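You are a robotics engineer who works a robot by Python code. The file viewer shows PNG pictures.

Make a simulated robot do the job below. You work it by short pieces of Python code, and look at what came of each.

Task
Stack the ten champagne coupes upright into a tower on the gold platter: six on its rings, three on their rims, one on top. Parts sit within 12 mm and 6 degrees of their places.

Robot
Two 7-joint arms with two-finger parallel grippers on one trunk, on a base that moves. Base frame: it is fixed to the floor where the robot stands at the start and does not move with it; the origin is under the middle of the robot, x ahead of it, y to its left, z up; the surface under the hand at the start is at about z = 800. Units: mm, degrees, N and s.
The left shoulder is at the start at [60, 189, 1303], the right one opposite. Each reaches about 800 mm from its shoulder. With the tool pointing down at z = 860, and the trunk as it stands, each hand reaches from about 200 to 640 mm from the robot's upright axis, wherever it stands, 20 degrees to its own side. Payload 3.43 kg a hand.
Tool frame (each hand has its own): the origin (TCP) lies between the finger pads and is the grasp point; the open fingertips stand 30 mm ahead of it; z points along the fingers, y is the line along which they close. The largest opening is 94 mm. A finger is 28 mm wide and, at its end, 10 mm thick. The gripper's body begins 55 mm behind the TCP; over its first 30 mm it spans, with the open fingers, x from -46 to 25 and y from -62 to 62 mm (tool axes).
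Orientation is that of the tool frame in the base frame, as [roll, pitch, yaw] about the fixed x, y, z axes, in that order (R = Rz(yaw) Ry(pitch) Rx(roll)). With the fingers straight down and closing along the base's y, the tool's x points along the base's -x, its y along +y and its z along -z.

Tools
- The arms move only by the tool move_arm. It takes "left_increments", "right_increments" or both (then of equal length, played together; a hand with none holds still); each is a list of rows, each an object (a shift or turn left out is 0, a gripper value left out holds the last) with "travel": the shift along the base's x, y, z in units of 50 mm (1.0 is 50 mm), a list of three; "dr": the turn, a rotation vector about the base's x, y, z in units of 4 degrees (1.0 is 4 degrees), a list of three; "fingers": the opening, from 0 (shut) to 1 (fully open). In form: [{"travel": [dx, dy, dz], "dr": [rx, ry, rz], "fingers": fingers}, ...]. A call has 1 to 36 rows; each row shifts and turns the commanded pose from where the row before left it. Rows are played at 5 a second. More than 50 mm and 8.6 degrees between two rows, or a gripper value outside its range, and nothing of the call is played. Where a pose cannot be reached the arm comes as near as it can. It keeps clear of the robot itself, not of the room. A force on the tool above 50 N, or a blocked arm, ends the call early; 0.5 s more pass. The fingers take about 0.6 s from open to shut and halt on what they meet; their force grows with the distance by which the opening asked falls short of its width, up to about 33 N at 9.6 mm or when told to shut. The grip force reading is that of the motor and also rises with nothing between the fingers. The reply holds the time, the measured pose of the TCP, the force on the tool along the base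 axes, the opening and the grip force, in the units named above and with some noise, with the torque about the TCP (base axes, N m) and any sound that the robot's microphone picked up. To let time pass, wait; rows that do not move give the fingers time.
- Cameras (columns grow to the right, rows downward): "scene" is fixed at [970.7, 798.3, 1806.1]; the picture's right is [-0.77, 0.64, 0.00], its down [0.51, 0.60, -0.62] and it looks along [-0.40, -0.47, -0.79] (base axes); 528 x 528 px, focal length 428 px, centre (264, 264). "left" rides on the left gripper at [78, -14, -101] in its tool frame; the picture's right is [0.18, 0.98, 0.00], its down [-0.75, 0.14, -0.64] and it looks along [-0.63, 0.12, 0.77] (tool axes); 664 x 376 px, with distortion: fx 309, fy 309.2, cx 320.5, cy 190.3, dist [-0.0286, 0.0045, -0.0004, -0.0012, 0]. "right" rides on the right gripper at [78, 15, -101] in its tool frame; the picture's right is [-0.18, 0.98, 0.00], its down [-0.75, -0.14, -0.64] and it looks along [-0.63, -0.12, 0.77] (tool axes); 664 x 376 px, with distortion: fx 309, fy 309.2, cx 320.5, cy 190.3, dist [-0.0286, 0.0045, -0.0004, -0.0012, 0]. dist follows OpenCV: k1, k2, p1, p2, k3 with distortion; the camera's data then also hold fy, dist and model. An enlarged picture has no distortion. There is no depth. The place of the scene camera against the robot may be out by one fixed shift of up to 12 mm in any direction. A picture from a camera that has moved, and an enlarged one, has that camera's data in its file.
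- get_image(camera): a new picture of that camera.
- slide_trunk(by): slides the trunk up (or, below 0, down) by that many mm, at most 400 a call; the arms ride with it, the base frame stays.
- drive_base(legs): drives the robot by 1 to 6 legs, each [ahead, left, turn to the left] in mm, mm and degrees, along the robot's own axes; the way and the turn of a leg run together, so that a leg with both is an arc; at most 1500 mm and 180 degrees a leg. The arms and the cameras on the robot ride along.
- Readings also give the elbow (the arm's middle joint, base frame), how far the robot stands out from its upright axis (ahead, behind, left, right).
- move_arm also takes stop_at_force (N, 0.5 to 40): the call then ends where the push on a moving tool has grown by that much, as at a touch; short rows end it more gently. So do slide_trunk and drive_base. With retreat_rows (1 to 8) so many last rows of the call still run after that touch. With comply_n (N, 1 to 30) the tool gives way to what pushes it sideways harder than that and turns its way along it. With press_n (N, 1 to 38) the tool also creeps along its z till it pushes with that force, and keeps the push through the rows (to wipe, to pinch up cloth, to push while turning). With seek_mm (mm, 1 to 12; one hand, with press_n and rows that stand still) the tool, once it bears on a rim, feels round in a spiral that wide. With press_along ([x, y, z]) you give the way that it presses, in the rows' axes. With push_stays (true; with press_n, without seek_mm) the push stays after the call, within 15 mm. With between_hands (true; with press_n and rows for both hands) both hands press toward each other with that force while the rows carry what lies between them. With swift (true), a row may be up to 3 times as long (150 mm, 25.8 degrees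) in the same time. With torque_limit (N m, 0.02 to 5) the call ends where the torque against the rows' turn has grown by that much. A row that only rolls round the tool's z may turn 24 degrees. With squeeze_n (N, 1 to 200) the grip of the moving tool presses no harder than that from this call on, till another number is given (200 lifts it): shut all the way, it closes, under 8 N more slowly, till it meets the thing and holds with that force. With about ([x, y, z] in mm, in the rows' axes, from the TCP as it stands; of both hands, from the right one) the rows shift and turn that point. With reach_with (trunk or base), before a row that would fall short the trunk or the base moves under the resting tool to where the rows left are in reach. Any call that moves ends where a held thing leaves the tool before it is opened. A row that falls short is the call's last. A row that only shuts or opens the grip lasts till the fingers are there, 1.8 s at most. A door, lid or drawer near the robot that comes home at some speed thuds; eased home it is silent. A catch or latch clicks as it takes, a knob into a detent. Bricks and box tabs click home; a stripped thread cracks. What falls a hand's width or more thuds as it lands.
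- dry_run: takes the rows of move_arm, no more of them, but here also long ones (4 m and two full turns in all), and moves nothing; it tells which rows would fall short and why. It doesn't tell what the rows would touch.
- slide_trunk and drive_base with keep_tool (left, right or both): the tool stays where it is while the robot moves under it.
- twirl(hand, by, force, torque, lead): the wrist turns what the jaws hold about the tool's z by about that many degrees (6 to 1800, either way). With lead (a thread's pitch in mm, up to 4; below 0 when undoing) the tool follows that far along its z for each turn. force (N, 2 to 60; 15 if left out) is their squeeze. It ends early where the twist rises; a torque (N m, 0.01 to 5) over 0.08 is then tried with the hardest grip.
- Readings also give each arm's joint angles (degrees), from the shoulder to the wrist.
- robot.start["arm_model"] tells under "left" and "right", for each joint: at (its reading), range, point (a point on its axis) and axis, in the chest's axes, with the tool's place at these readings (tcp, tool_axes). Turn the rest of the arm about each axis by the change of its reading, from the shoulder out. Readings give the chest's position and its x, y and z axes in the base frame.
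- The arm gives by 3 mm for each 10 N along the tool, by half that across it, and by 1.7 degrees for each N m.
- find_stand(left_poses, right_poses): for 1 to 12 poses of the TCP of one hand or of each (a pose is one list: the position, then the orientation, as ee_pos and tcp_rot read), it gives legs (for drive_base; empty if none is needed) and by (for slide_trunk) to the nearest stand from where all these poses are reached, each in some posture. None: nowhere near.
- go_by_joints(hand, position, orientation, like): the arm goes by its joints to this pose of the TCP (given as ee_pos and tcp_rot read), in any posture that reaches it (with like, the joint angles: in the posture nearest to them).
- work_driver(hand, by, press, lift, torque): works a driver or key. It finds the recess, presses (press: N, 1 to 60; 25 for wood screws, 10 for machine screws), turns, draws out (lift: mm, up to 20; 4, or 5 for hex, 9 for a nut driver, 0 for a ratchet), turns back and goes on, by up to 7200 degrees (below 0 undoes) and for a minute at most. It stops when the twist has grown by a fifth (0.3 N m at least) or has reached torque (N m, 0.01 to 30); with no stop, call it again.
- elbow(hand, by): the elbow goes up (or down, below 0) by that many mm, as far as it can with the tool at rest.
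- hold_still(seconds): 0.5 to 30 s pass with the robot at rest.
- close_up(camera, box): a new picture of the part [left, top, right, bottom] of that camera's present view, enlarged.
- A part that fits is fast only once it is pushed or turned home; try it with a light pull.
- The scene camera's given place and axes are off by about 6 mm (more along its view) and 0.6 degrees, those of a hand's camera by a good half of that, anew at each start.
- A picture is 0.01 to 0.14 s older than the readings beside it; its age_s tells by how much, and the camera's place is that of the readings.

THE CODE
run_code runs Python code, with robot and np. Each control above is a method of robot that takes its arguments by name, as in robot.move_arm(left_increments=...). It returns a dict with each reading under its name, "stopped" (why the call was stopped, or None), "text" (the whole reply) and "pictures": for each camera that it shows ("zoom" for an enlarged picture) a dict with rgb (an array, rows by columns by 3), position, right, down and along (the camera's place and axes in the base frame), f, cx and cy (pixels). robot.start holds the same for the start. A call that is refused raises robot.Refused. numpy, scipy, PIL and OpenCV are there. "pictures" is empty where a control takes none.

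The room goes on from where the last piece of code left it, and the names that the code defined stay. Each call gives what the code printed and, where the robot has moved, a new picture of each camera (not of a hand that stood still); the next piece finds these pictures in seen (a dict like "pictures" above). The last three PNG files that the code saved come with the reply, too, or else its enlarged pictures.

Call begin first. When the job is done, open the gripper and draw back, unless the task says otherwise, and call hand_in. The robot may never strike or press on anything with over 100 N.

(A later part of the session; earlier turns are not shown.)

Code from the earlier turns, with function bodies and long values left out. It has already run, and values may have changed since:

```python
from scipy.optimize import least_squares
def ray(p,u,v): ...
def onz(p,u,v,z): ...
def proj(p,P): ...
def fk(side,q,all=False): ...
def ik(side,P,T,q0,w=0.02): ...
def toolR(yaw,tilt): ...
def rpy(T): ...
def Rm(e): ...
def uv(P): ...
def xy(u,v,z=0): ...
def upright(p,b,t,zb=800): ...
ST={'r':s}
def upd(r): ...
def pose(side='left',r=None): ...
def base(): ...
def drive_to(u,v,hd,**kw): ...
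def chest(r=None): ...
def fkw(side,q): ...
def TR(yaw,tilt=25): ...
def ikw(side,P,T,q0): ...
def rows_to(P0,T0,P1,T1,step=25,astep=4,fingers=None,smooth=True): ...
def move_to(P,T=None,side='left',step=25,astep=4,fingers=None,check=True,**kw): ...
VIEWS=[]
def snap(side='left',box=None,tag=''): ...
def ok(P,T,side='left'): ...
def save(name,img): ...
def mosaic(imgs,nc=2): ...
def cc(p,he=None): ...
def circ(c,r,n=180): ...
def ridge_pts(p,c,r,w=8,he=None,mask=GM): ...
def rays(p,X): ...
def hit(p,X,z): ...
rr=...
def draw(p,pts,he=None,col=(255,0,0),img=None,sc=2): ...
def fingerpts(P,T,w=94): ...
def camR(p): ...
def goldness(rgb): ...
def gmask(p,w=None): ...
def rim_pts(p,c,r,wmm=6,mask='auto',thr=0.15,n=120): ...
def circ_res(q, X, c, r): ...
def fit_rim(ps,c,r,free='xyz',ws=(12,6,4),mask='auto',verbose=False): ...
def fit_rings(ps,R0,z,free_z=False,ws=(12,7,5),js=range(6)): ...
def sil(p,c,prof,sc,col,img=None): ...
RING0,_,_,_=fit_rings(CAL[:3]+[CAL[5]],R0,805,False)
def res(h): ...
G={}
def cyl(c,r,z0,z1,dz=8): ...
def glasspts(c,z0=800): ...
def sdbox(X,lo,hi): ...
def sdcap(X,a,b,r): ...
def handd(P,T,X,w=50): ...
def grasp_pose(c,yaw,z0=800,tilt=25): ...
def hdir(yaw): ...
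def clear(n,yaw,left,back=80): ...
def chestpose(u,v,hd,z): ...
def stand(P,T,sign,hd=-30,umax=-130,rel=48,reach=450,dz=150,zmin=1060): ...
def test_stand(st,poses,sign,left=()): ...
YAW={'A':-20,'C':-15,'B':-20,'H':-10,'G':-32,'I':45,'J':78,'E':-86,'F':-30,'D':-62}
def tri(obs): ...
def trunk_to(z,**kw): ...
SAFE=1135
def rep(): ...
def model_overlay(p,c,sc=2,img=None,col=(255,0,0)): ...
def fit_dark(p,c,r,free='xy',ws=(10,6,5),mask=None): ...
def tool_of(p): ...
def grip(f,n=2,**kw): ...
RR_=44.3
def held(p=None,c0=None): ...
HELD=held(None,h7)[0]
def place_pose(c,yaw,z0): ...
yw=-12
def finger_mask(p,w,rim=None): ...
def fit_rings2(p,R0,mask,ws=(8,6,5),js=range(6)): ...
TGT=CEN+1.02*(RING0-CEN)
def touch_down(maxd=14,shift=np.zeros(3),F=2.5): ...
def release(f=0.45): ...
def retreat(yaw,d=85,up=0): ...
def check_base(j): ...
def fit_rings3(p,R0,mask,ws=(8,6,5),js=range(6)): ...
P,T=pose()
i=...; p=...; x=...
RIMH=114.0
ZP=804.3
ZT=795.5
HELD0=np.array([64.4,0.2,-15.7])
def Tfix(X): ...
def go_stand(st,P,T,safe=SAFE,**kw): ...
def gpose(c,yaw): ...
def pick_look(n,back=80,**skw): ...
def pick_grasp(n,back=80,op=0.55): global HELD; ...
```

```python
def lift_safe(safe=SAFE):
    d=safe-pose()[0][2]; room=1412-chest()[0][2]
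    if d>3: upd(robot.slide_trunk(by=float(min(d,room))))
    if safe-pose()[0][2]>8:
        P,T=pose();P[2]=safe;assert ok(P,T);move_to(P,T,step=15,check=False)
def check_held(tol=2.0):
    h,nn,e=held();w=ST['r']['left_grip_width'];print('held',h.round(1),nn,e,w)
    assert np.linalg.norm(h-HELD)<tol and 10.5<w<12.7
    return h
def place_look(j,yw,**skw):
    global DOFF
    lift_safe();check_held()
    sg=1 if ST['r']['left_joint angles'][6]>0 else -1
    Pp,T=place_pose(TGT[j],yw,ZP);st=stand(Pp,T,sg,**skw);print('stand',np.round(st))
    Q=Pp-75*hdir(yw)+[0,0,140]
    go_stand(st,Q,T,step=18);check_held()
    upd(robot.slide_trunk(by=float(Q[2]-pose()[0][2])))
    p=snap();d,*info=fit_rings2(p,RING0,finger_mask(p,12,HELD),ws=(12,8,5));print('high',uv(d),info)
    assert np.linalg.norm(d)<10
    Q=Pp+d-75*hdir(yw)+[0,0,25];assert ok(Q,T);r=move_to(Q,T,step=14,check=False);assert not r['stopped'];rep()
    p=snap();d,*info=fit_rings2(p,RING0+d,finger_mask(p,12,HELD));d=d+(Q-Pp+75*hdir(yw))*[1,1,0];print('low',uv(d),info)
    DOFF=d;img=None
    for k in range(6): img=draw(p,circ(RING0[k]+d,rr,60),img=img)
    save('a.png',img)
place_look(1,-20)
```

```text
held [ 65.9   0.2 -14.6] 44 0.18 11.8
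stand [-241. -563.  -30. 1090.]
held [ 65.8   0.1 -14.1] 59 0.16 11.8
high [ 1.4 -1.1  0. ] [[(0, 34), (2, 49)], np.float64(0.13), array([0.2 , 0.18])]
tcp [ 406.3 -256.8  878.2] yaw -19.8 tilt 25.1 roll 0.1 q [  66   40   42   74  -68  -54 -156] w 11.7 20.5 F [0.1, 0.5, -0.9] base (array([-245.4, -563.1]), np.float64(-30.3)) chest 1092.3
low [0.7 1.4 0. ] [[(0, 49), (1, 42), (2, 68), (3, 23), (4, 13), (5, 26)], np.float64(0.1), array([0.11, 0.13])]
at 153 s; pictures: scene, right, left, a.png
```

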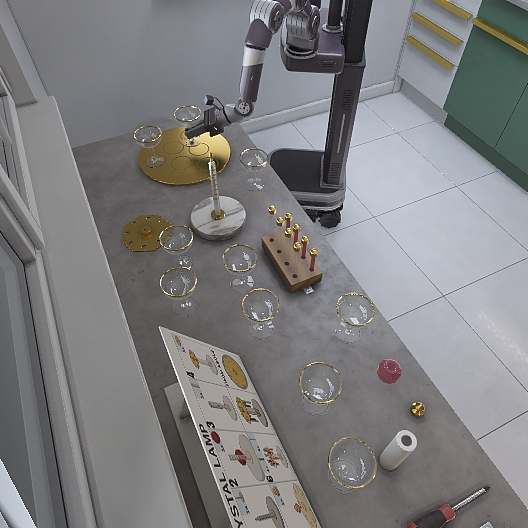

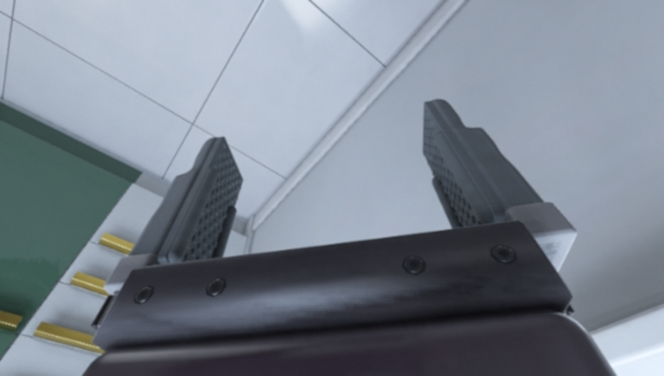

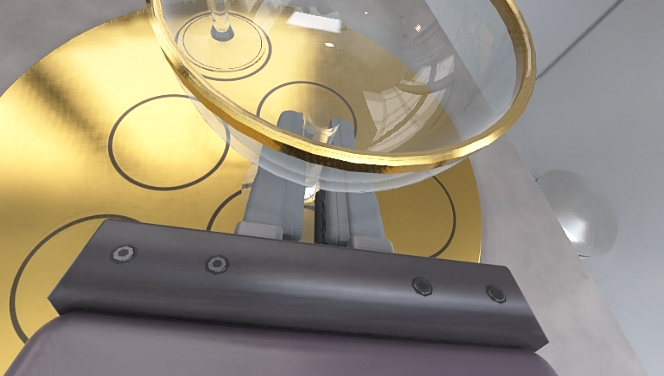

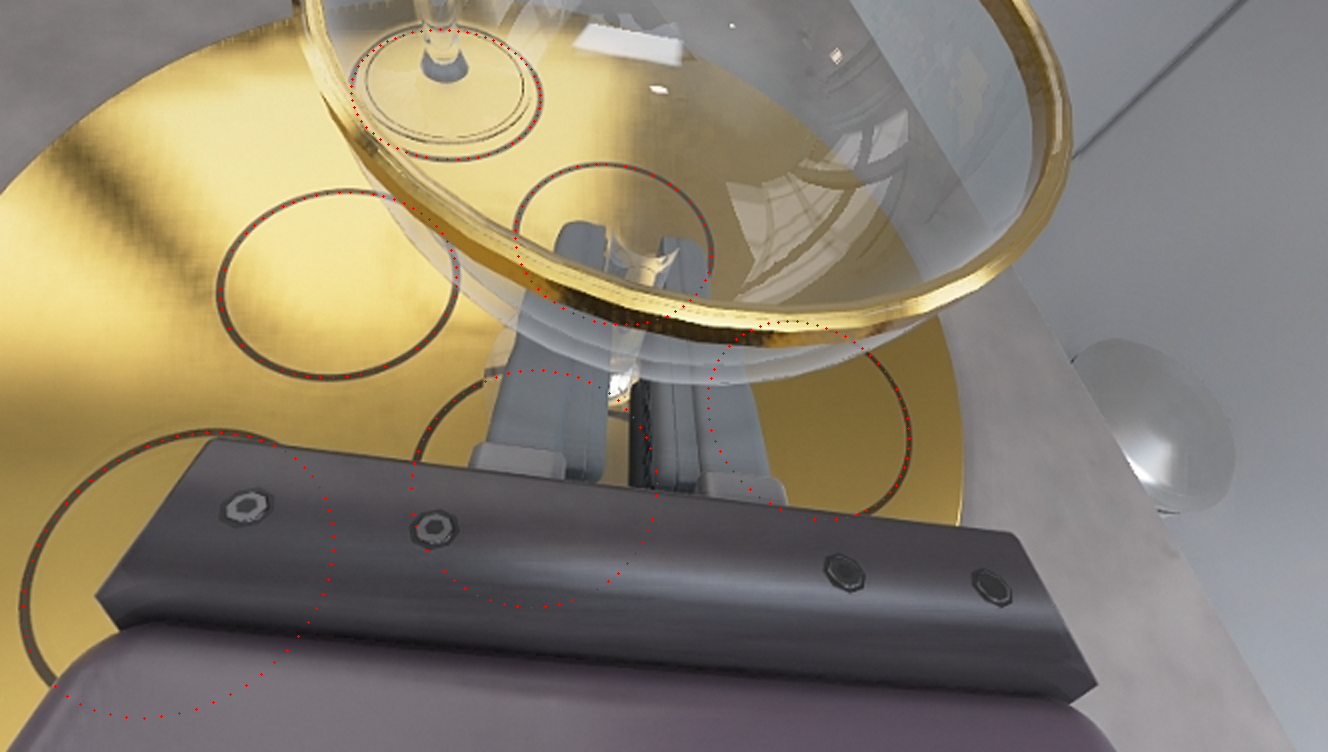

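```python
def nudge(d,step=5):
    n=int(max(1,np.ceil(np.linalg.norm(d)/step)))
    r=upd(robot.move_arm(left_increments=[{'travel':(np.array(d)/50/n).tolist()}]*n+[{'travel':[0,0,0]}]));assert not r['stopped']
def place_err(j):
    global DOFF
    p=snap();d,*info=fit_rings2(p,RING0+DOFF,finger_mask(p,12,HELD),ws=(7,5))
    if info[2] is not None:
        w=1/(1+(info[2]/0.8)**2);DOFF=DOFF+d*np.r_[w,0]
    P_,T_=tool_of(p);e=TGT[j]+DOFF+[0,0,RIMH]-(P_+T_@HELD);print('err',uv(e),'ringfit',uv(d),info)
    return e,p
def place_down(j,yw):
    Pp,T=place_pose(TGT[j]+DOFF,yw,ZP)
    Q=Pp-20*hdir(yw)+[0,0,6];assert ok(Q,T);r=move_to(Q,T,step=10,check=False);assert not r['stopped']
    e,p=place_err(j);assert np.linalg.norm(e-20*hdir(yw)+[0,0,6])<6
    nudge(e+[0,0,5]-2*hdir(yw))
    e,p=place_err(j);assert np.linalg.norm(e[:2])<5
    save('b.png',p['rgb'])
    assert touch_down(maxd=-e[2]+5,shift=e*[1,1,0])
    r=upd(robot.hold_still(seconds=0.6));P_,T_=tool_of(snap());zr_=(P_+T_@HELD)[2];print('rim z',zr_.round(1),r['left_mean force'])
    assert abs(zr_-ZP-RIMH)<3
    release()
    P,T=pose();assert ok(P-80*hdir(yw),T);r=move_to(P-80*hdir(yw),T,step=10,check=False);rep()
    p=snap();m=finger_mask(p,ST['r']['left_grip_width'])
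    d,*info=fit_rings2(p,RING0+DOFF,m);d=d+DOFF;img=None
    for k in range(6): img=draw(p,circ(RING0[k]+d,rr,60),img=img)
    for k in PLACED+[j]:
        y=fit_dark(p,TGT[k]+d+[0,0,0.5],29.8,mask=m,ws=(4,4))
        if y: print(k,'foot - target',uv(y[0][:3]-TGT[k]-d)[:2],y[1],round(y[2],2)); img=draw(p,circ(y[0][:3],29.8,60),col=(0,255,0),img=img)
    PLACED.append(j);save('a.png',img)
PLACED=[0]
place_down(1,-20)
```

```text
err [16.4 -8.  -4.5] ringfit [-2.4 -2.1  0. ] [[(0, 65), (1, 15), (2, 62), (3, 23)], np.float64(0.2), array([0.19, 0.14])]
err [ 1.7 -1.6 -5. ] ringfit [1.  0.7 0. ] [[(0, 64), (1, 9), (2, 53)], np.float64(0.18), array([0.18, 0.16])]
touch: stopped in row 10 (left hand): the force on the tool changed z 856.0 F [1.0, -1.1, -0.9]
rim z 918.7 [0.06, 0.02, -0.57]
tcp [ 398.8 -255.3  855.5] yaw -20.2 tilt 24.9 roll 0.1 q [  67   43   44   71  -68  -55 -158] w 42.1 0.2 F [0.2, 0.1, -0.4] base (array([-245.4, -563.1]), np.float64(-30.3)) chest 1091.8
0 foot - target [ 0.3 -0.1] 31 0.3
1 foot - target [ 1.8 -1.8] 30 0.12
at 164 s; pictures: scene, left, b.png, a.png
```

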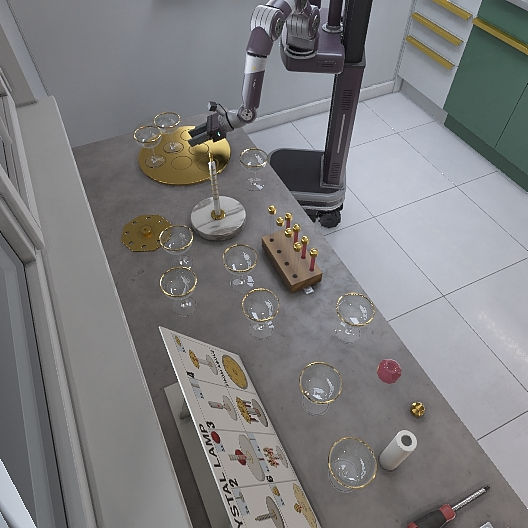

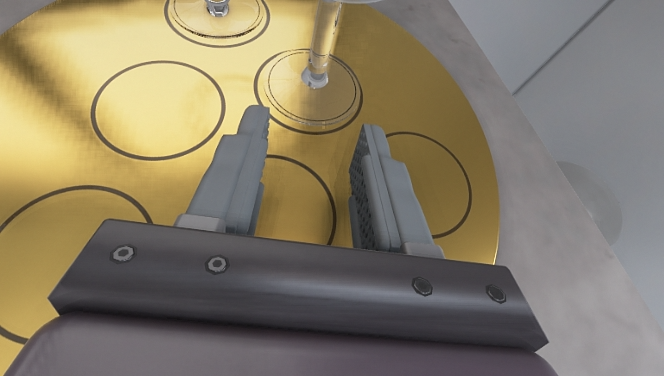

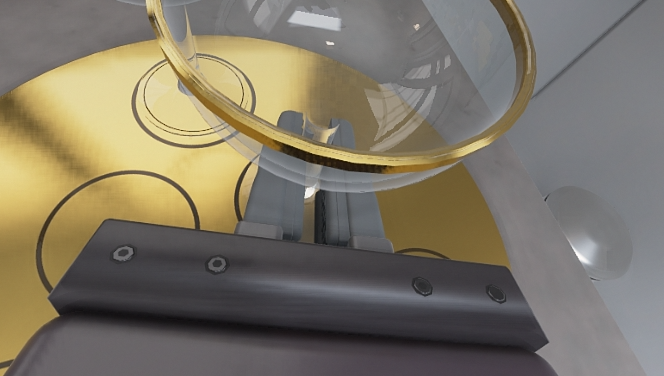

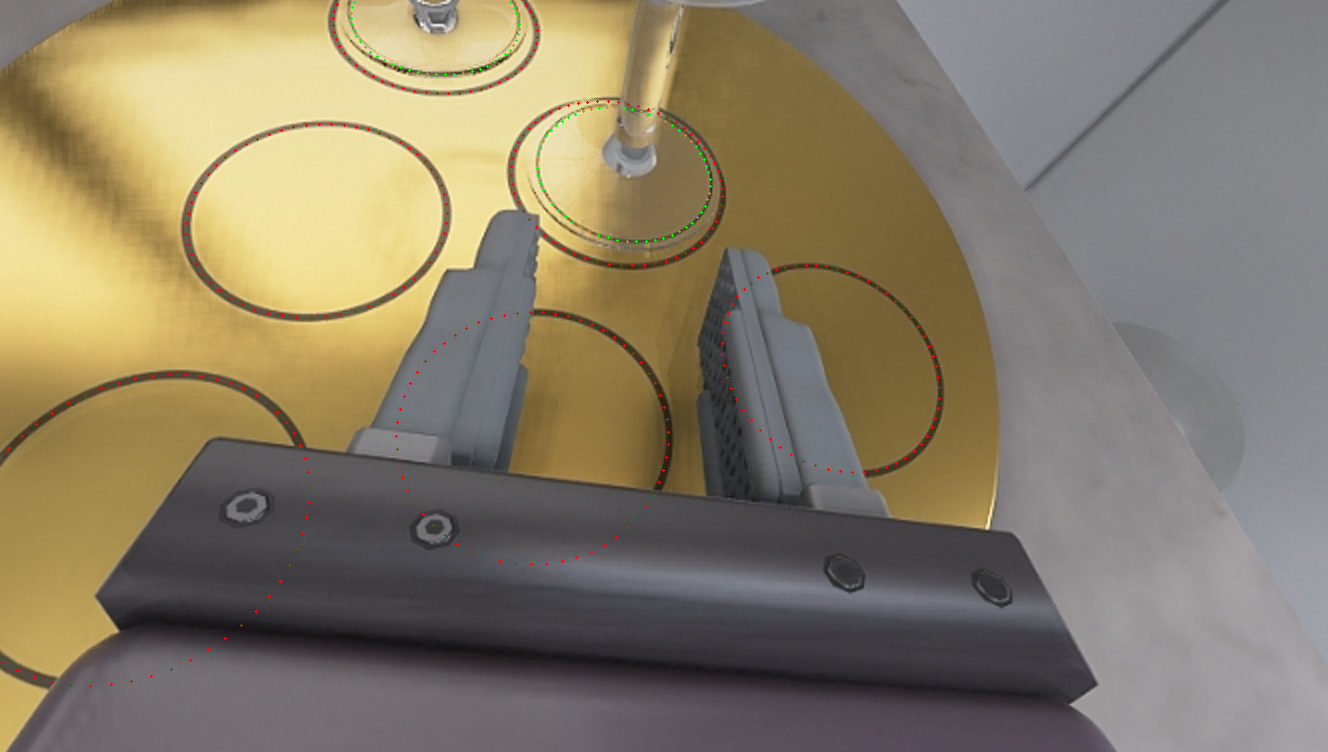

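```python
def survey(dzs=(150,60),show=True):
    P,T=pose();grip(1.0,3)
    for dz in dzs:
        upd(robot.slide_trunk(by=dz));p=snap();m=finger_mask(p,94)
        d,*info=fit_rings2(p,RING0,m);img=None;o=[]
        for k in PLACED:
            y=fit_rim([p],TGT[k]+d+[0,0,RIMH],RR_,'xy',ws=(6,4,4),mask=m)
            if y: o.append((k,uv(y[0][:3]-TGT[k]-d)[:2].tolist(),y[1],round(float(y[2]),2)));img=draw(p,circ(y[0][:3],RR_,60),img=img)
        print(uv(d),info[1],o)
        if img is not None: save('b.png',img)
survey()
lift_safe()
st=pick_look('B')
```

```text
[-0.   1.4  0. ] 0.12 [(0, [1.0, 0.0], 120, 0.33), (1, [0.8, -1.6], 87, 0.16)]
[0.1 0.8 0. ] 0.12 [(0, [1.3, -0.0], 93, 0.29), (1, [1.0, -2.2], 51, 0.2)]
stand [-438. -270.  -30. 1081.]
tcp [202.7  39.  994.6] yaw -20.0 tilt 24.9 roll -0.1 q [  67   21   37   87  -77  -51 -143] w 93.7 0.0 F [-0.2, -0.2, 0.0] base (array([-430.8, -268.1]), np.float64(-30.1)) chest 1084.2
B rim [293.5   8.5 909. ] 98 0.23 was [290.9   7.2 913. ]
at 179 s; pictures: scene, right, left, b.png, a.png
```

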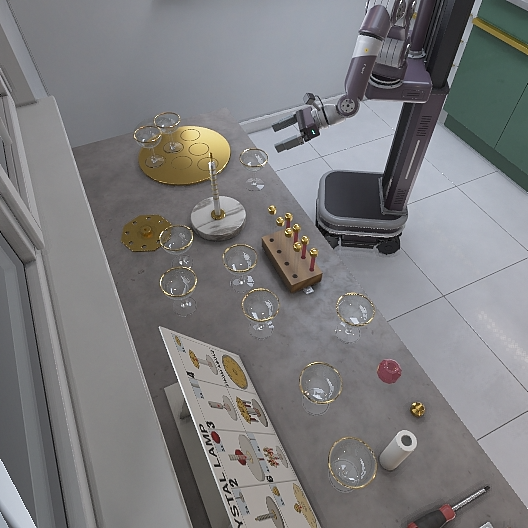

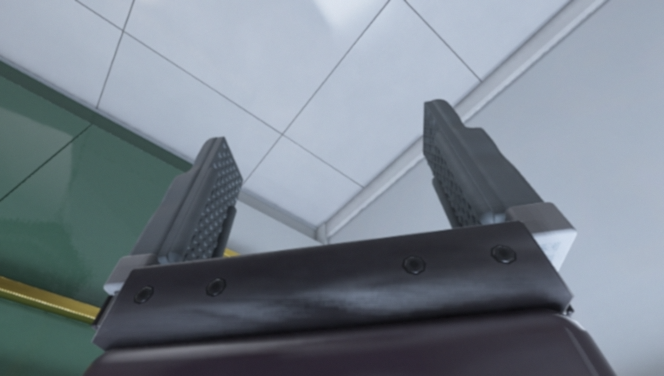

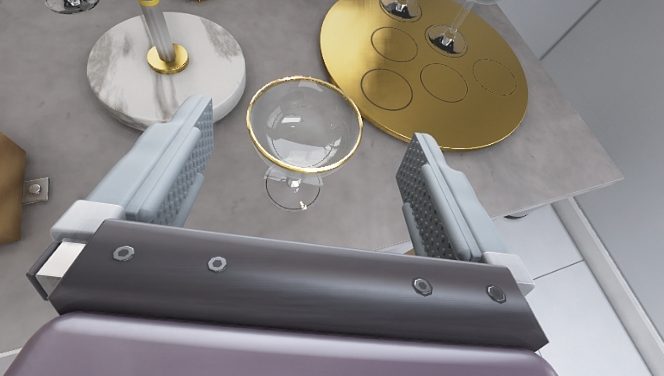

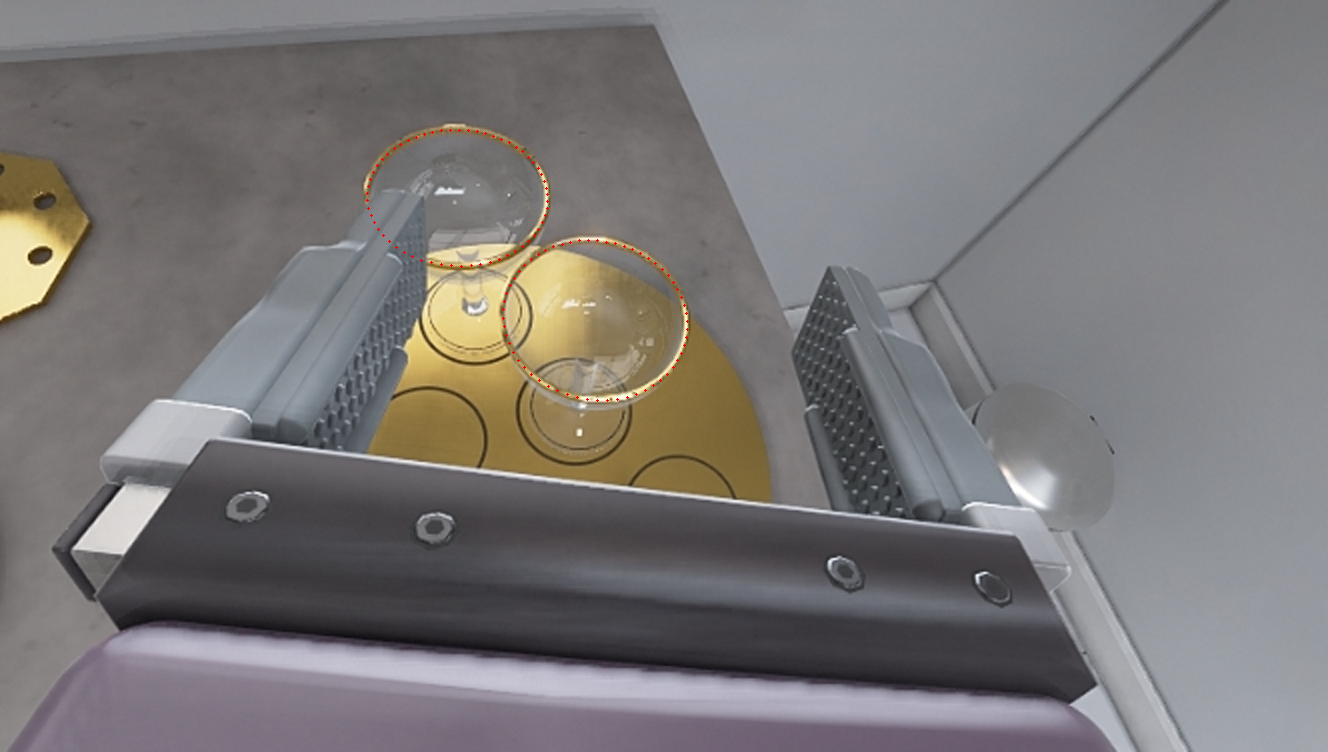

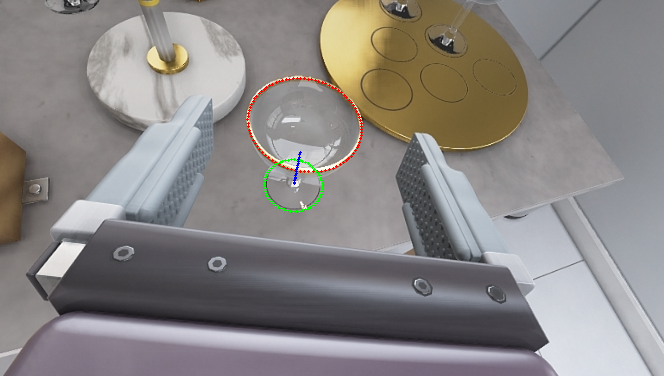

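```python
pick_grasp('B')
place_look(2,-25)
```

```text
foot-rim [ 1.3 -1.8] 61 0.08
rim in tool [ 64.4   1.3 -16. ] 45 0.36 dz 0.1
rim in tool [ 63.8   0.1 -16.1] 45 0.36 dz -0.3
shut 11.3 15.9 [ 63.9  -0.8 -16.7] [ 65.5   0.3 -13.6] [-0.32, -0.2, 0.01]
Traceback (most recent call last):
  File "code35", line 1, in <module>
    pick_grasp('B')
    ~~~~~~~~~~^^^^^
  File "code30", line 54, in pick_grasp
    assert 10.5<r['left_grip_width']<12.6 and r['left_finger_force']>17
           ^^^^^^^^^^^^^^^^^^^^^^^^^^^^^^^^^^^^^^^^^^^^^^^^^^^^^^^^^^^^
AssertionError
at 192 s; pictures: scene, left, a.png
```

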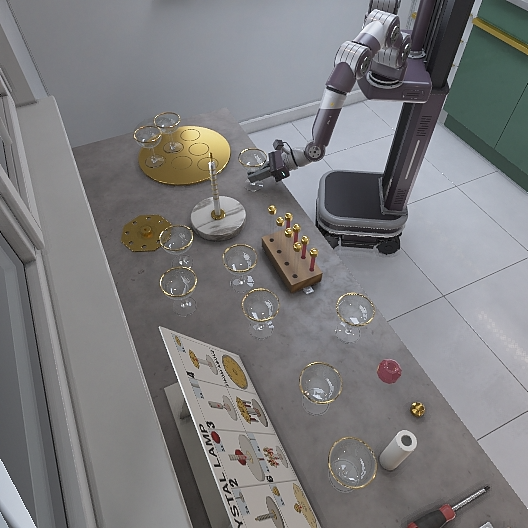

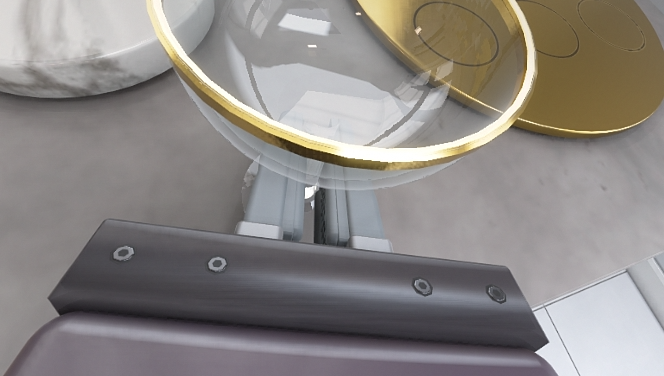

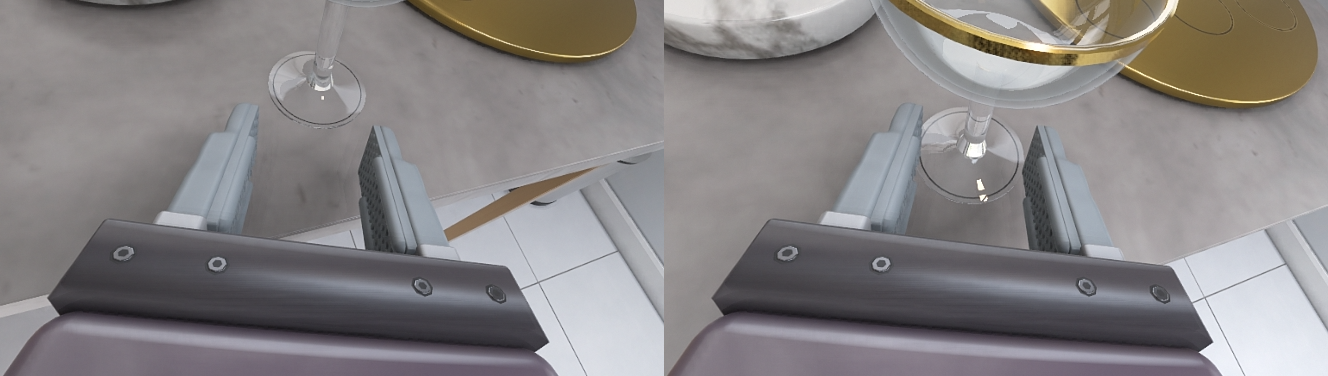

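```python
r=upd(robot.hold_still(seconds=1));print(r['left_grip_width'],r['left_finger_force'],held(None,HELD0))
upd(robot.move_arm(left_increments=[{'fingers':x} for x in (0.16,0.19,0.23,0.25,0.25)]))
h0=held(None,HELD0)[0];print('open',h0)
HELD0=np.array([63.1,0.2,-18.4])
dw=pose()[1]@(h0-HELD0);print(dw);nudge(dw,step=2);h0=held(None,HELD0)[0];print('open',h0)
r=grip(0,1,squeeze_n=22);print(r['left_grip_width'],r['left_finger_force'])
for i in range(3):
    r=upd(robot.hold_still(seconds=0.6));print(r['left_grip_width'],r['left_finger_force'],held(None,h0))
```

```text
11.3 15.6 (array([ 6.55817581e+01, -2.56892377e-02, -1.34682802e+01]), 41, np.float64(0.28))
open [ 65.20320887  -0.16546161 -14.64857936]
[ 3.68330866 -2.23016237  0.29969931]
open [ 62.54800335   0.47128446 -18.14591787]
15.2 21.0
15.2 21.1 (array([ 62.55811045,   0.11716385, -18.43903644]), 45, np.float64(0.29))
15.2 20.8 (array([ 62.58611823,   0.18335327, -18.54190348]), 47, np.float64(0.31))
15.2 21.2 (array([ 62.60059468,   0.26028993, -18.65415956]), 43, np.float64(0.28))
at 199 s; pictures: scene, left
```

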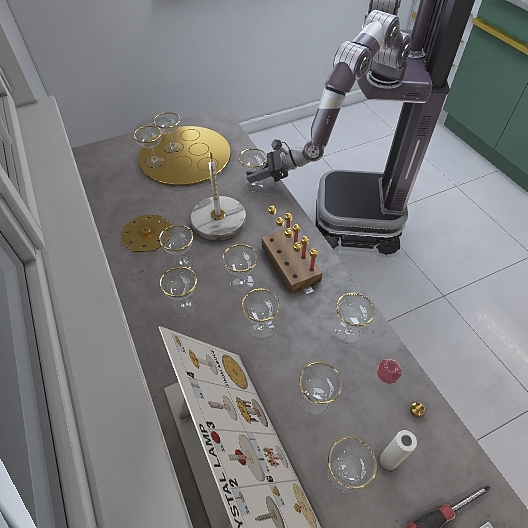

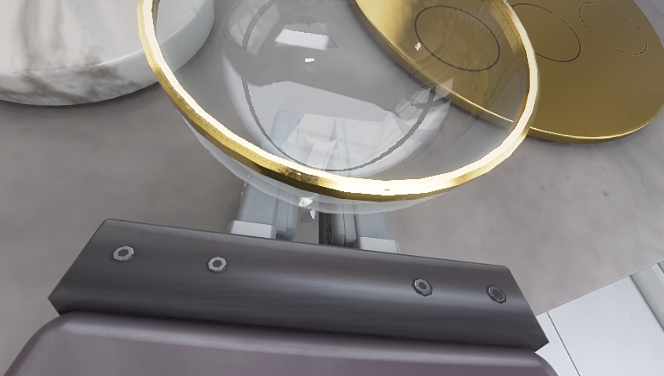

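```python
upd(robot.move_arm(left_increments=[{'fingers':x} for x in (0.2,0.23,0.26,0.26)]))
HELD0=np.array([65.9,0.2,-12.5])
def center_and_grip(h):
    global HELD
    for k in range(4):
        p2=snap();h,nn,e=held(p2,h);dw=tool_of(p2)[1]@(h-HELD0);print('rim in tool',h.round(1),nn,e,'d',uv(dw))
        assert nn>30 and e<0.6 and np.linalg.norm(dw)<9
        fw=dw@pose()[1][:,2]+dw[2]*0.42
        if abs(h[1]-HELD0[1])<0.7 and abs(dw[2])<1.5 and abs(fw)<0.9: break
        nudge(dw,step=3);h=HELD0
    grip(0.25,2)
    h0=held(None,h)[0]
    grip(0,1,squeeze_n=22);r=upd(robot.hold_still(seconds=1.2));h1=held(None,h)[0]
    print('shut',r['left_grip_width'],r['left_finger_force'],h0.round(1),h1.round(1),r['left_mean force'])
    assert 10.0<r['left_grip_width']<12.6 and r['left_finger_force']>17
    upd(robot.move_arm(left_increments=[{'travel':[0,0,z_/50]} for z_ in (2,4,6,6,2)]))
    r=upd(robot.hold_still(seconds=0.8));h2,nn,e=held(None,h1);print('lifted',h2.round(1),nn,e,r['left_grip_width'],r['left_mean force'])
    assert np.linalg.norm(h2-h1)<1.5
    HELD=h2;rep()
def pick_grasp(n,back=80,op=0.55):
    yw=YAW[n];Pg,T=gpose(G[n],yw)
    Pp=Pg-back*hdir(yw);assert ok(Pp,T);r=move_to(Pp,T,step=15,fingers=op,check=False);assert not r['stopped']
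    p0=snap()
    r=move_to(Pg-28*hdir(yw),T,step=10,check=False);assert not r['stopped']
    p1=snap();y=fit_dark(p1,[*G[n][:2],ZT+1],29.8,'xy',mask=finger_mask(p1,op*94))
    save('a.png',mosaic([p0['rgb'],p1['rgb']]))
    print('foot-rim',uv(y[0][:3]-G[n])[:2],y[1],round(y[2],2))
    c=G[n]
    if y[1]>30 and y[2]<0.4 and np.linalg.norm((y[0][:3]-G[n])[:2])<6: c=y[0][:3]
    Pg,T=gpose(c,yw);r=move_to(Pg,T,step=8,check=False);assert not r['stopped']
    center_and_grip(HELD0)
center_and_grip(h0)
```

```text
rim in tool [ 62.3  -0.4 -18.7] 45 0.28 d [-6.5  3.  -0.6]
rim in tool [ 67.2   1.1 -12. ] 42 0.21 d [ 0.6 -1.2  0.9]
rim in tool [ 65.9  -0.6 -12.7] 40 0.22 d [0.1 0.8 0. ]
rim in tool [ 65.2   0.8 -12.9] 42 0.3 d [-0.9 -0.4 -0.4]
shut 11.4 21.0 [ 65.3   0.9 -12.8] [ 65.7   0.3 -13.2] [-0.21, 0.21, 0.01]
lifted [ 65.4   0.1 -12.6] 43 0.3 11.4 [-0.05, -0.04, -1.25]
tcp [279.2  14.  864.8] yaw -20.1 tilt 25.4 roll 0.0 q [  58   47   39   64  -66  -48 -150] w 11.4 20.8 F [0.1, -0.7, -1.5] base (array([-430.8, -268.1]), np.float64(-30.1)) chest 1083.5
at 207 s; pictures: scene, left
```

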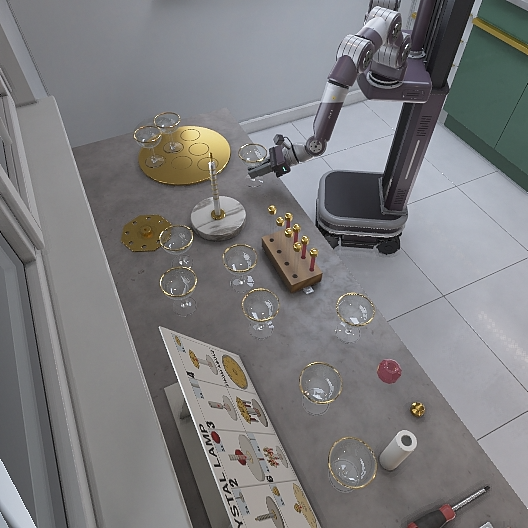

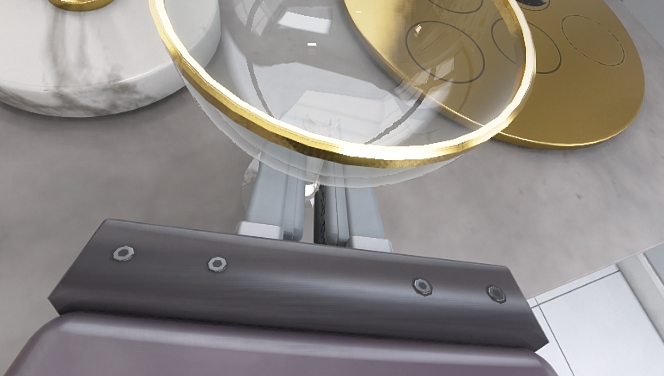

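```python
place_look(2,-25)
```

```text
held [ 66.1   0.2 -13.3] 42 0.34 11.4
stand [-256. -415.  -30. 1090.]
held [ 66.3  -0.1 -12.9] 58 0.16 11.4
high [ 1.7 -0.3  0. ] [[(0, 20), (1, 8), (3, 90), (4, 9)], np.float64(0.08), array([0.15, 0.15])]
tcp [ 405.7 -152.   877.9] yaw -24.8 tilt 24.7 roll -0.1 q [  61   40   45   72  -68  -54 -156] w 11.4 20.8 F [0.3, 0.2, -1.4] base (array([-258. , -413.2]), np.float64(-30.1)) chest 1093.9
low [1.1 0.4 0. ] [[(0, 64), (1, 66), (2, 47), (3, 61), (4, 40)], np.float64(0.21), array([0.12, 0.13])]
at 222 s; pictures: scene, right, left, a.png
```

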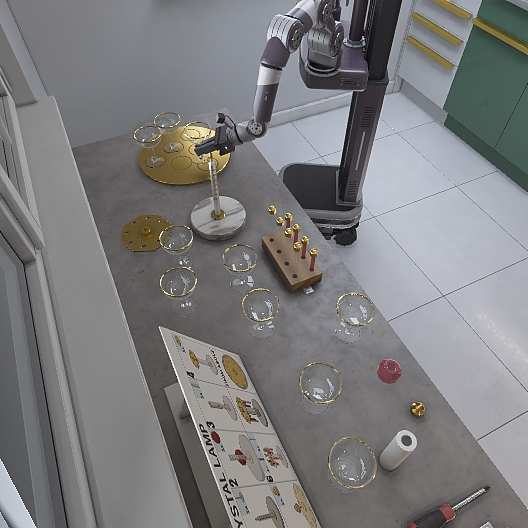

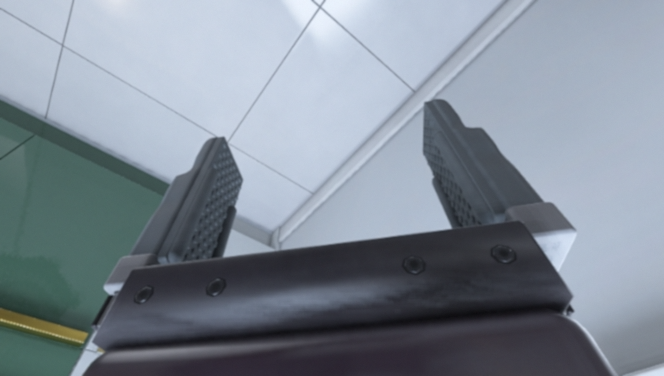

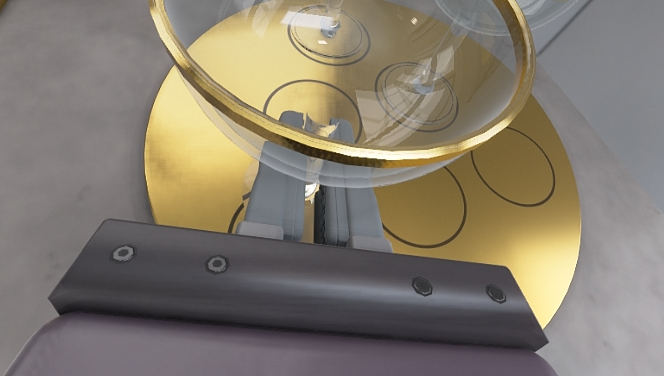

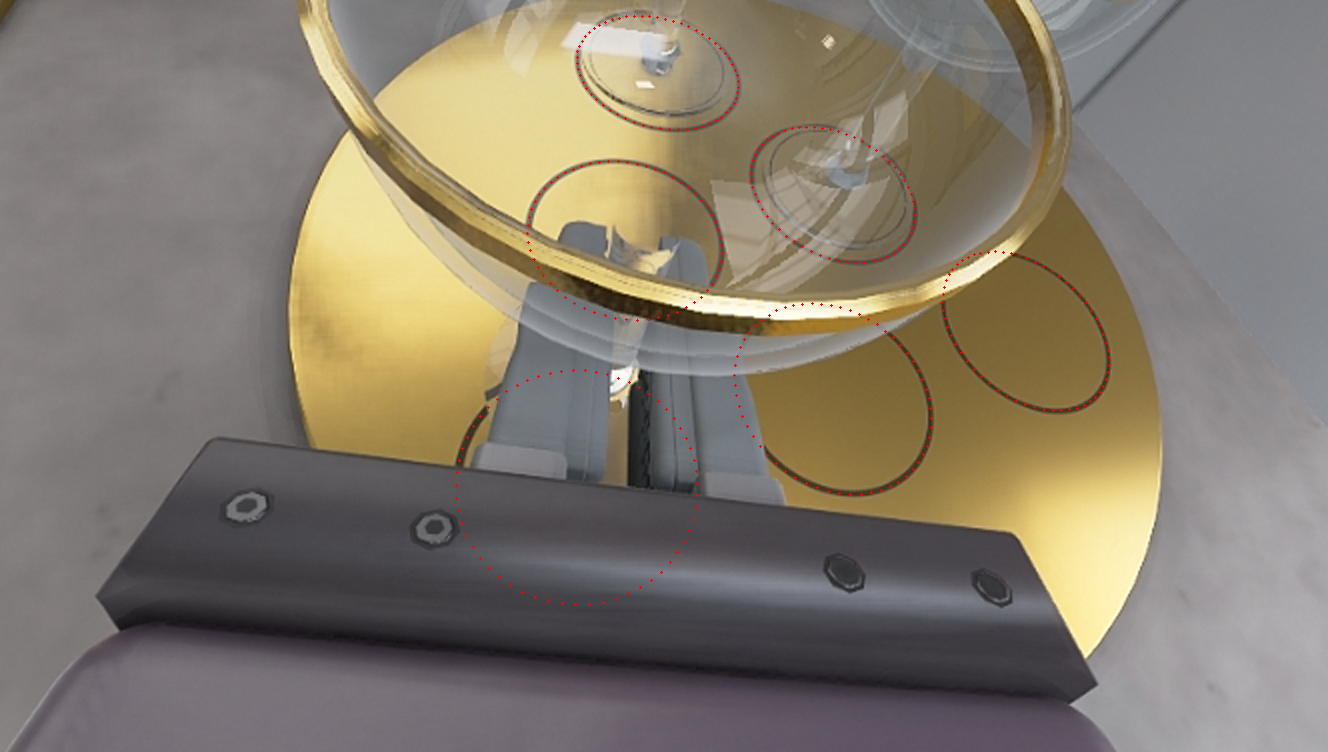

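```python
HELD=np.array([66.2,0.0,-12.9])
def check_held(tol=2.0):
    global HELD
    h,nn,e=held();w=ST['r']['left_grip_width'];print('held',h.round(1),nn,e,w)
    assert np.linalg.norm(h-HELD)<tol and 10.0<w<12.7
    if nn>=54 and e<0.22: HELD=h
    return h
place_down(2,-25)
survey()
```

```text
err [16.7 -9.3 -4.2] ringfit [-2.  -0.9  0. ] [[(0, 75), (1, 49), (2, 10), (3, 90), (4, 31)], np.float64(0.13), array([0.11, 0.11])]
err [ 1.6 -0.8 -4.9] ringfit [-0.3  0.4  0. ] [[(0, 64), (1, 53), (2, 9), (3, 83), (4, 19)], np.float64(0.09), array([0.11, 0.12])]
touch: stopped in row 11 (left hand): the force on the tool changed z 854.2 F [0.1, 0.9, -0.3]
rim z 918.3 [0.07, 0.46, -0.35]
tcp [ 399.1 -151.6  855.9] yaw -25.1 tilt 25.0 roll 0.2 q [  62   42   46   70  -68  -55 -158] w 42.6 0.0 F [-0.6, -0.1, 0.7] base (array([-258. , -413.2]), np.float64(-30.1)) chest 1093.9
0 foot - target [-0.3  0.6] 17 0.37
1 foot - target [ 0.1 -0. ] 23 0.31
2 foot - target [ 2.  -0.8] 27 0.1
[-0.4 -0.5  0. ] 0.19 [(0, [0.7, 0.1], 120, 0.25), (1, [0.8, -1.1], 103, 0.21), (2, [0.6, -0.8], 73, 0.17)]
[ 0.1 -0.5  0. ] 0.25 [(0, [0.6, 0.1], 117, 0.29), (1, [0.7, -1.2], 73, 0.26), (2, [0.9, -1.7], 30, 0.25)]
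at 238 s; pictures: scene, right, left, a.png, b.png
```

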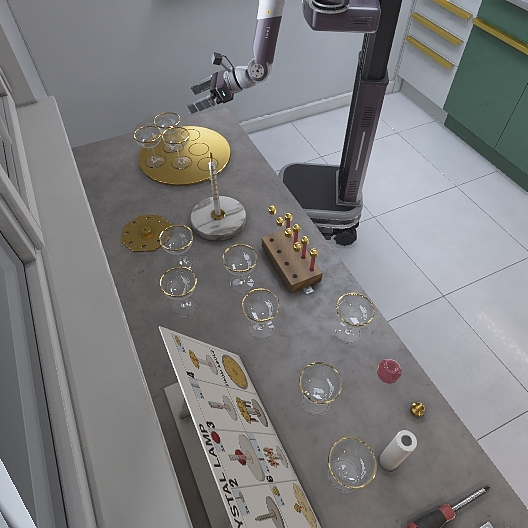

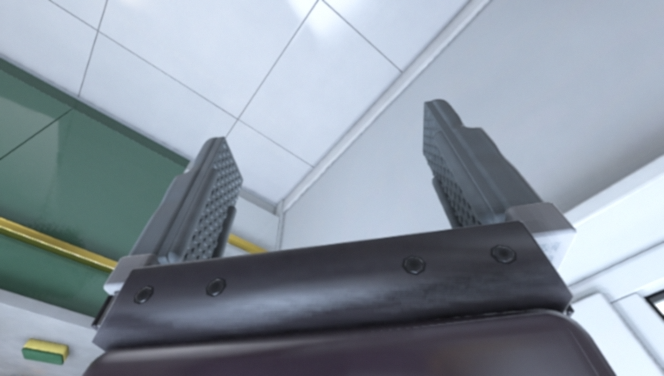

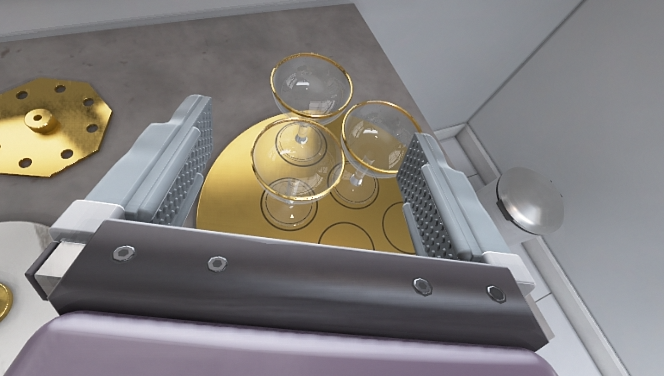

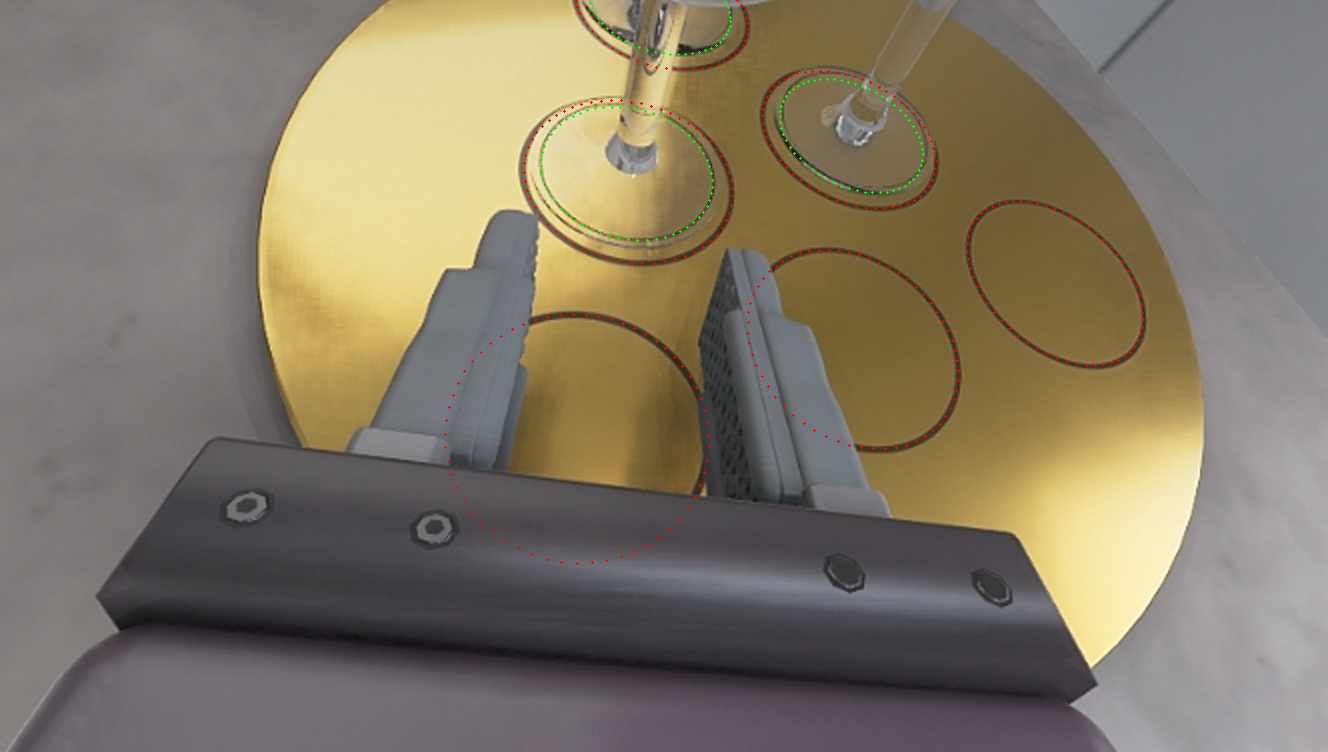

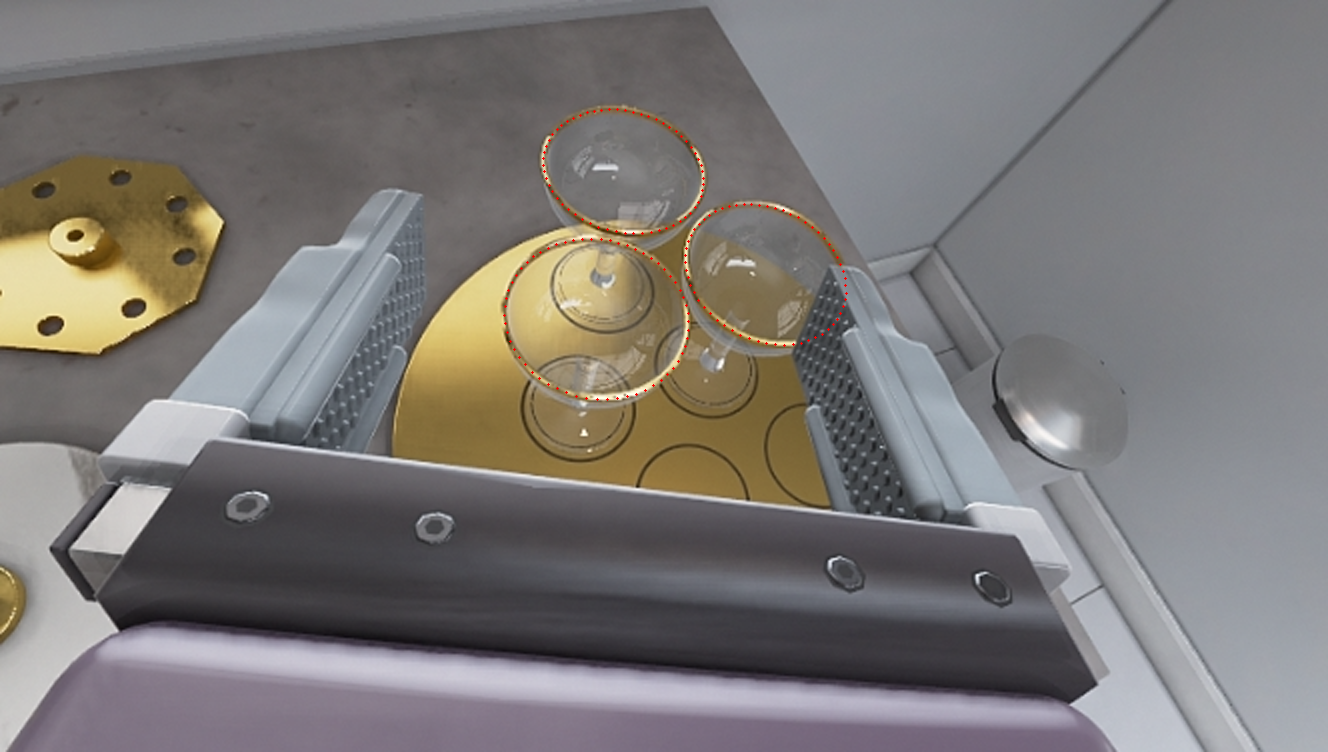

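```python
lift_safe();YAW['H']=-5
st=pick_look('H')
```

```text
stand [-387.  202.  -30. 1081.]
tcp [193.7 633.5 994.4] yaw -5.2 tilt 25.0 roll 0.2 q [  83   21   39   84  -79  -51 -141] w 94.1 0.1 F [-0.4, 1.0, -0.6] base (array([-380.8,  204.7]), np.float64(-30.4)) chest 1083.7
H rim [296.5 626.9 909.6] 120 0.15 was [288.8 624.9 913. ]
at 250 s; pictures: scene, right, left, a.png
```

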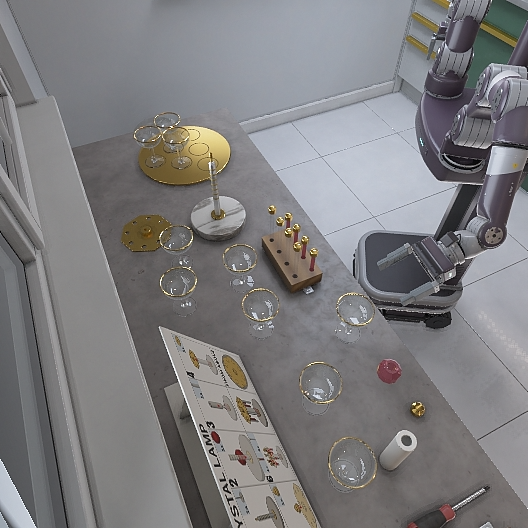

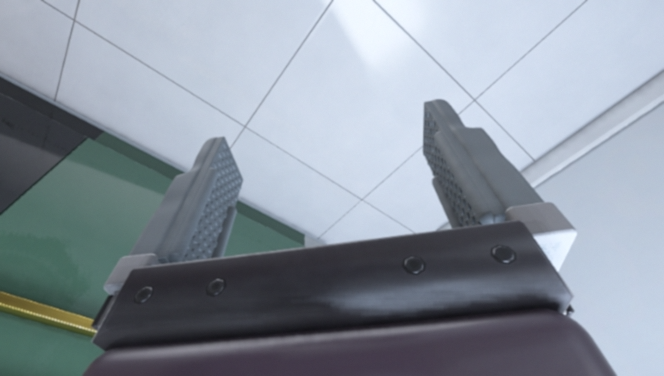

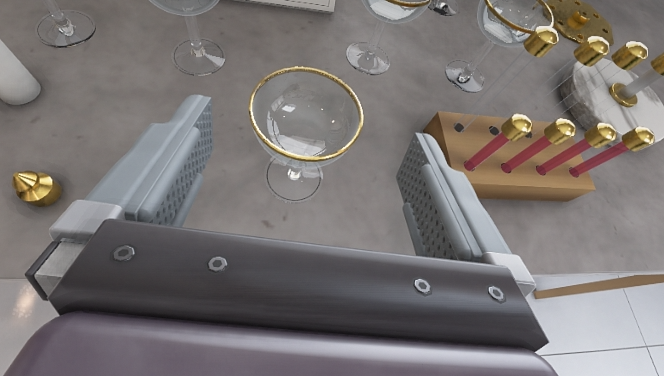

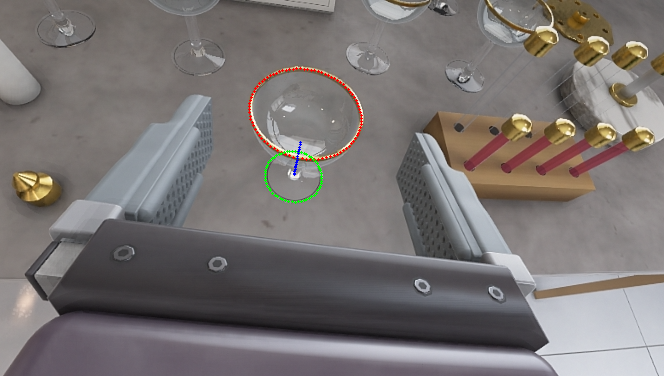

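```python
q=cc(VIEWS[-1])
print('block',[uv(onz(q,*x,838)) for x in [(438,111),(453,174),(595,192)]],'nut',uv(onz(q,36,189,805)),'tube',uv(onz(q,17,84,ZT)),'feet J I G E',[uv(onz(q,*x,ZT+2)) for x in [(66,28),(198,56),(367,57),(466,76)]],'card',uv(onz(q,333,12,ZT)))
print('cryst',[uv(onz(q,*x,918)) for x in [(518,125),(559,130),(600,134),(638,138),(541,38),(592,47),(634,53)]])
pick_grasp('H')
place_look(3,-15)
```

```text
block [array([377.1, 459.4, 838. ]), array([291.7, 457.4, 838. ]), array([283.6, 272.1, 838. ])] nut [258.2 867.7 805. ] tube [386.4 937.4 795.5] feet J I G E [array([479.5, 916.2, 797.5]), array([458.7, 754.5, 797.5]), array([499.2, 526.4, 797.5]), array([489.8, 369.4, 797.5])] card [590.6 574.1 795.5]
cryst [array([299.7, 441. , 918. ]), array([299.8, 397.9, 918. ]), array([301.2, 351.3, 918. ]), array([302.2, 305.2, 918. ]), array([426. , 370.4, 918. ]), array([427.2, 301.2, 918. ]), array([431. , 238.2, 918. ])]
foot-rim [ 0.8 -0.5] 52 0.12
rim in tool [ 65.1   1.4 -13.3] 54 0.37 d [-1.2 -1.2 -0.4]
rim in tool [ 65.6   0.2 -12.7] 56 0.29 d [-0.3 -0.  -0.2]
shut 11.6 20.2 [ 65.5   0.5 -12.1] [ 65.6   0.8 -11.9] [1.44, 0.82, 2.48]
lifted [ 65.6   0.7 -12. ] 54 0.3 11.6 [-0.09, -0.28, -1.39]
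tcp [279.9 625.7 863.6] yaw -4.4 tilt 24.9 roll -0.1 q [  73   48   40   61  -66  -47 -148] w 11.6 19.1 F [0.7, -0.9, -0.1] base (array([-380.8,  204.7]), np.float64(-30.4)) chest 1082.8
held [ 65.7   0.2 -12.4] 51 0.34 11.6
stand [-309. -663.  -30. 1090.]
held [ 67.1   0.1 -13.7] 56 0.23 11.6
Traceback (most recent call last):
  File "code41", line 6, in <module>
    place_look(3,-15)
    ~~~~~~~~~~^^^^^^^
  File "code32", line 17, in place_look
    go_stand(st,Q,T,step=18);check_held()
                             ~~~~~~~~~~^^
  File "code39", line 6, in check_held
    assert np.linalg.norm(h-HELD)<tol and 10.0<w<12.7
           ^^^^^^^^^^^^^^^^^^^^^^^^^^^^^^^^^^^^^^^^^^
AssertionError
at 276 s; pictures: scene, right, left, a.png
```

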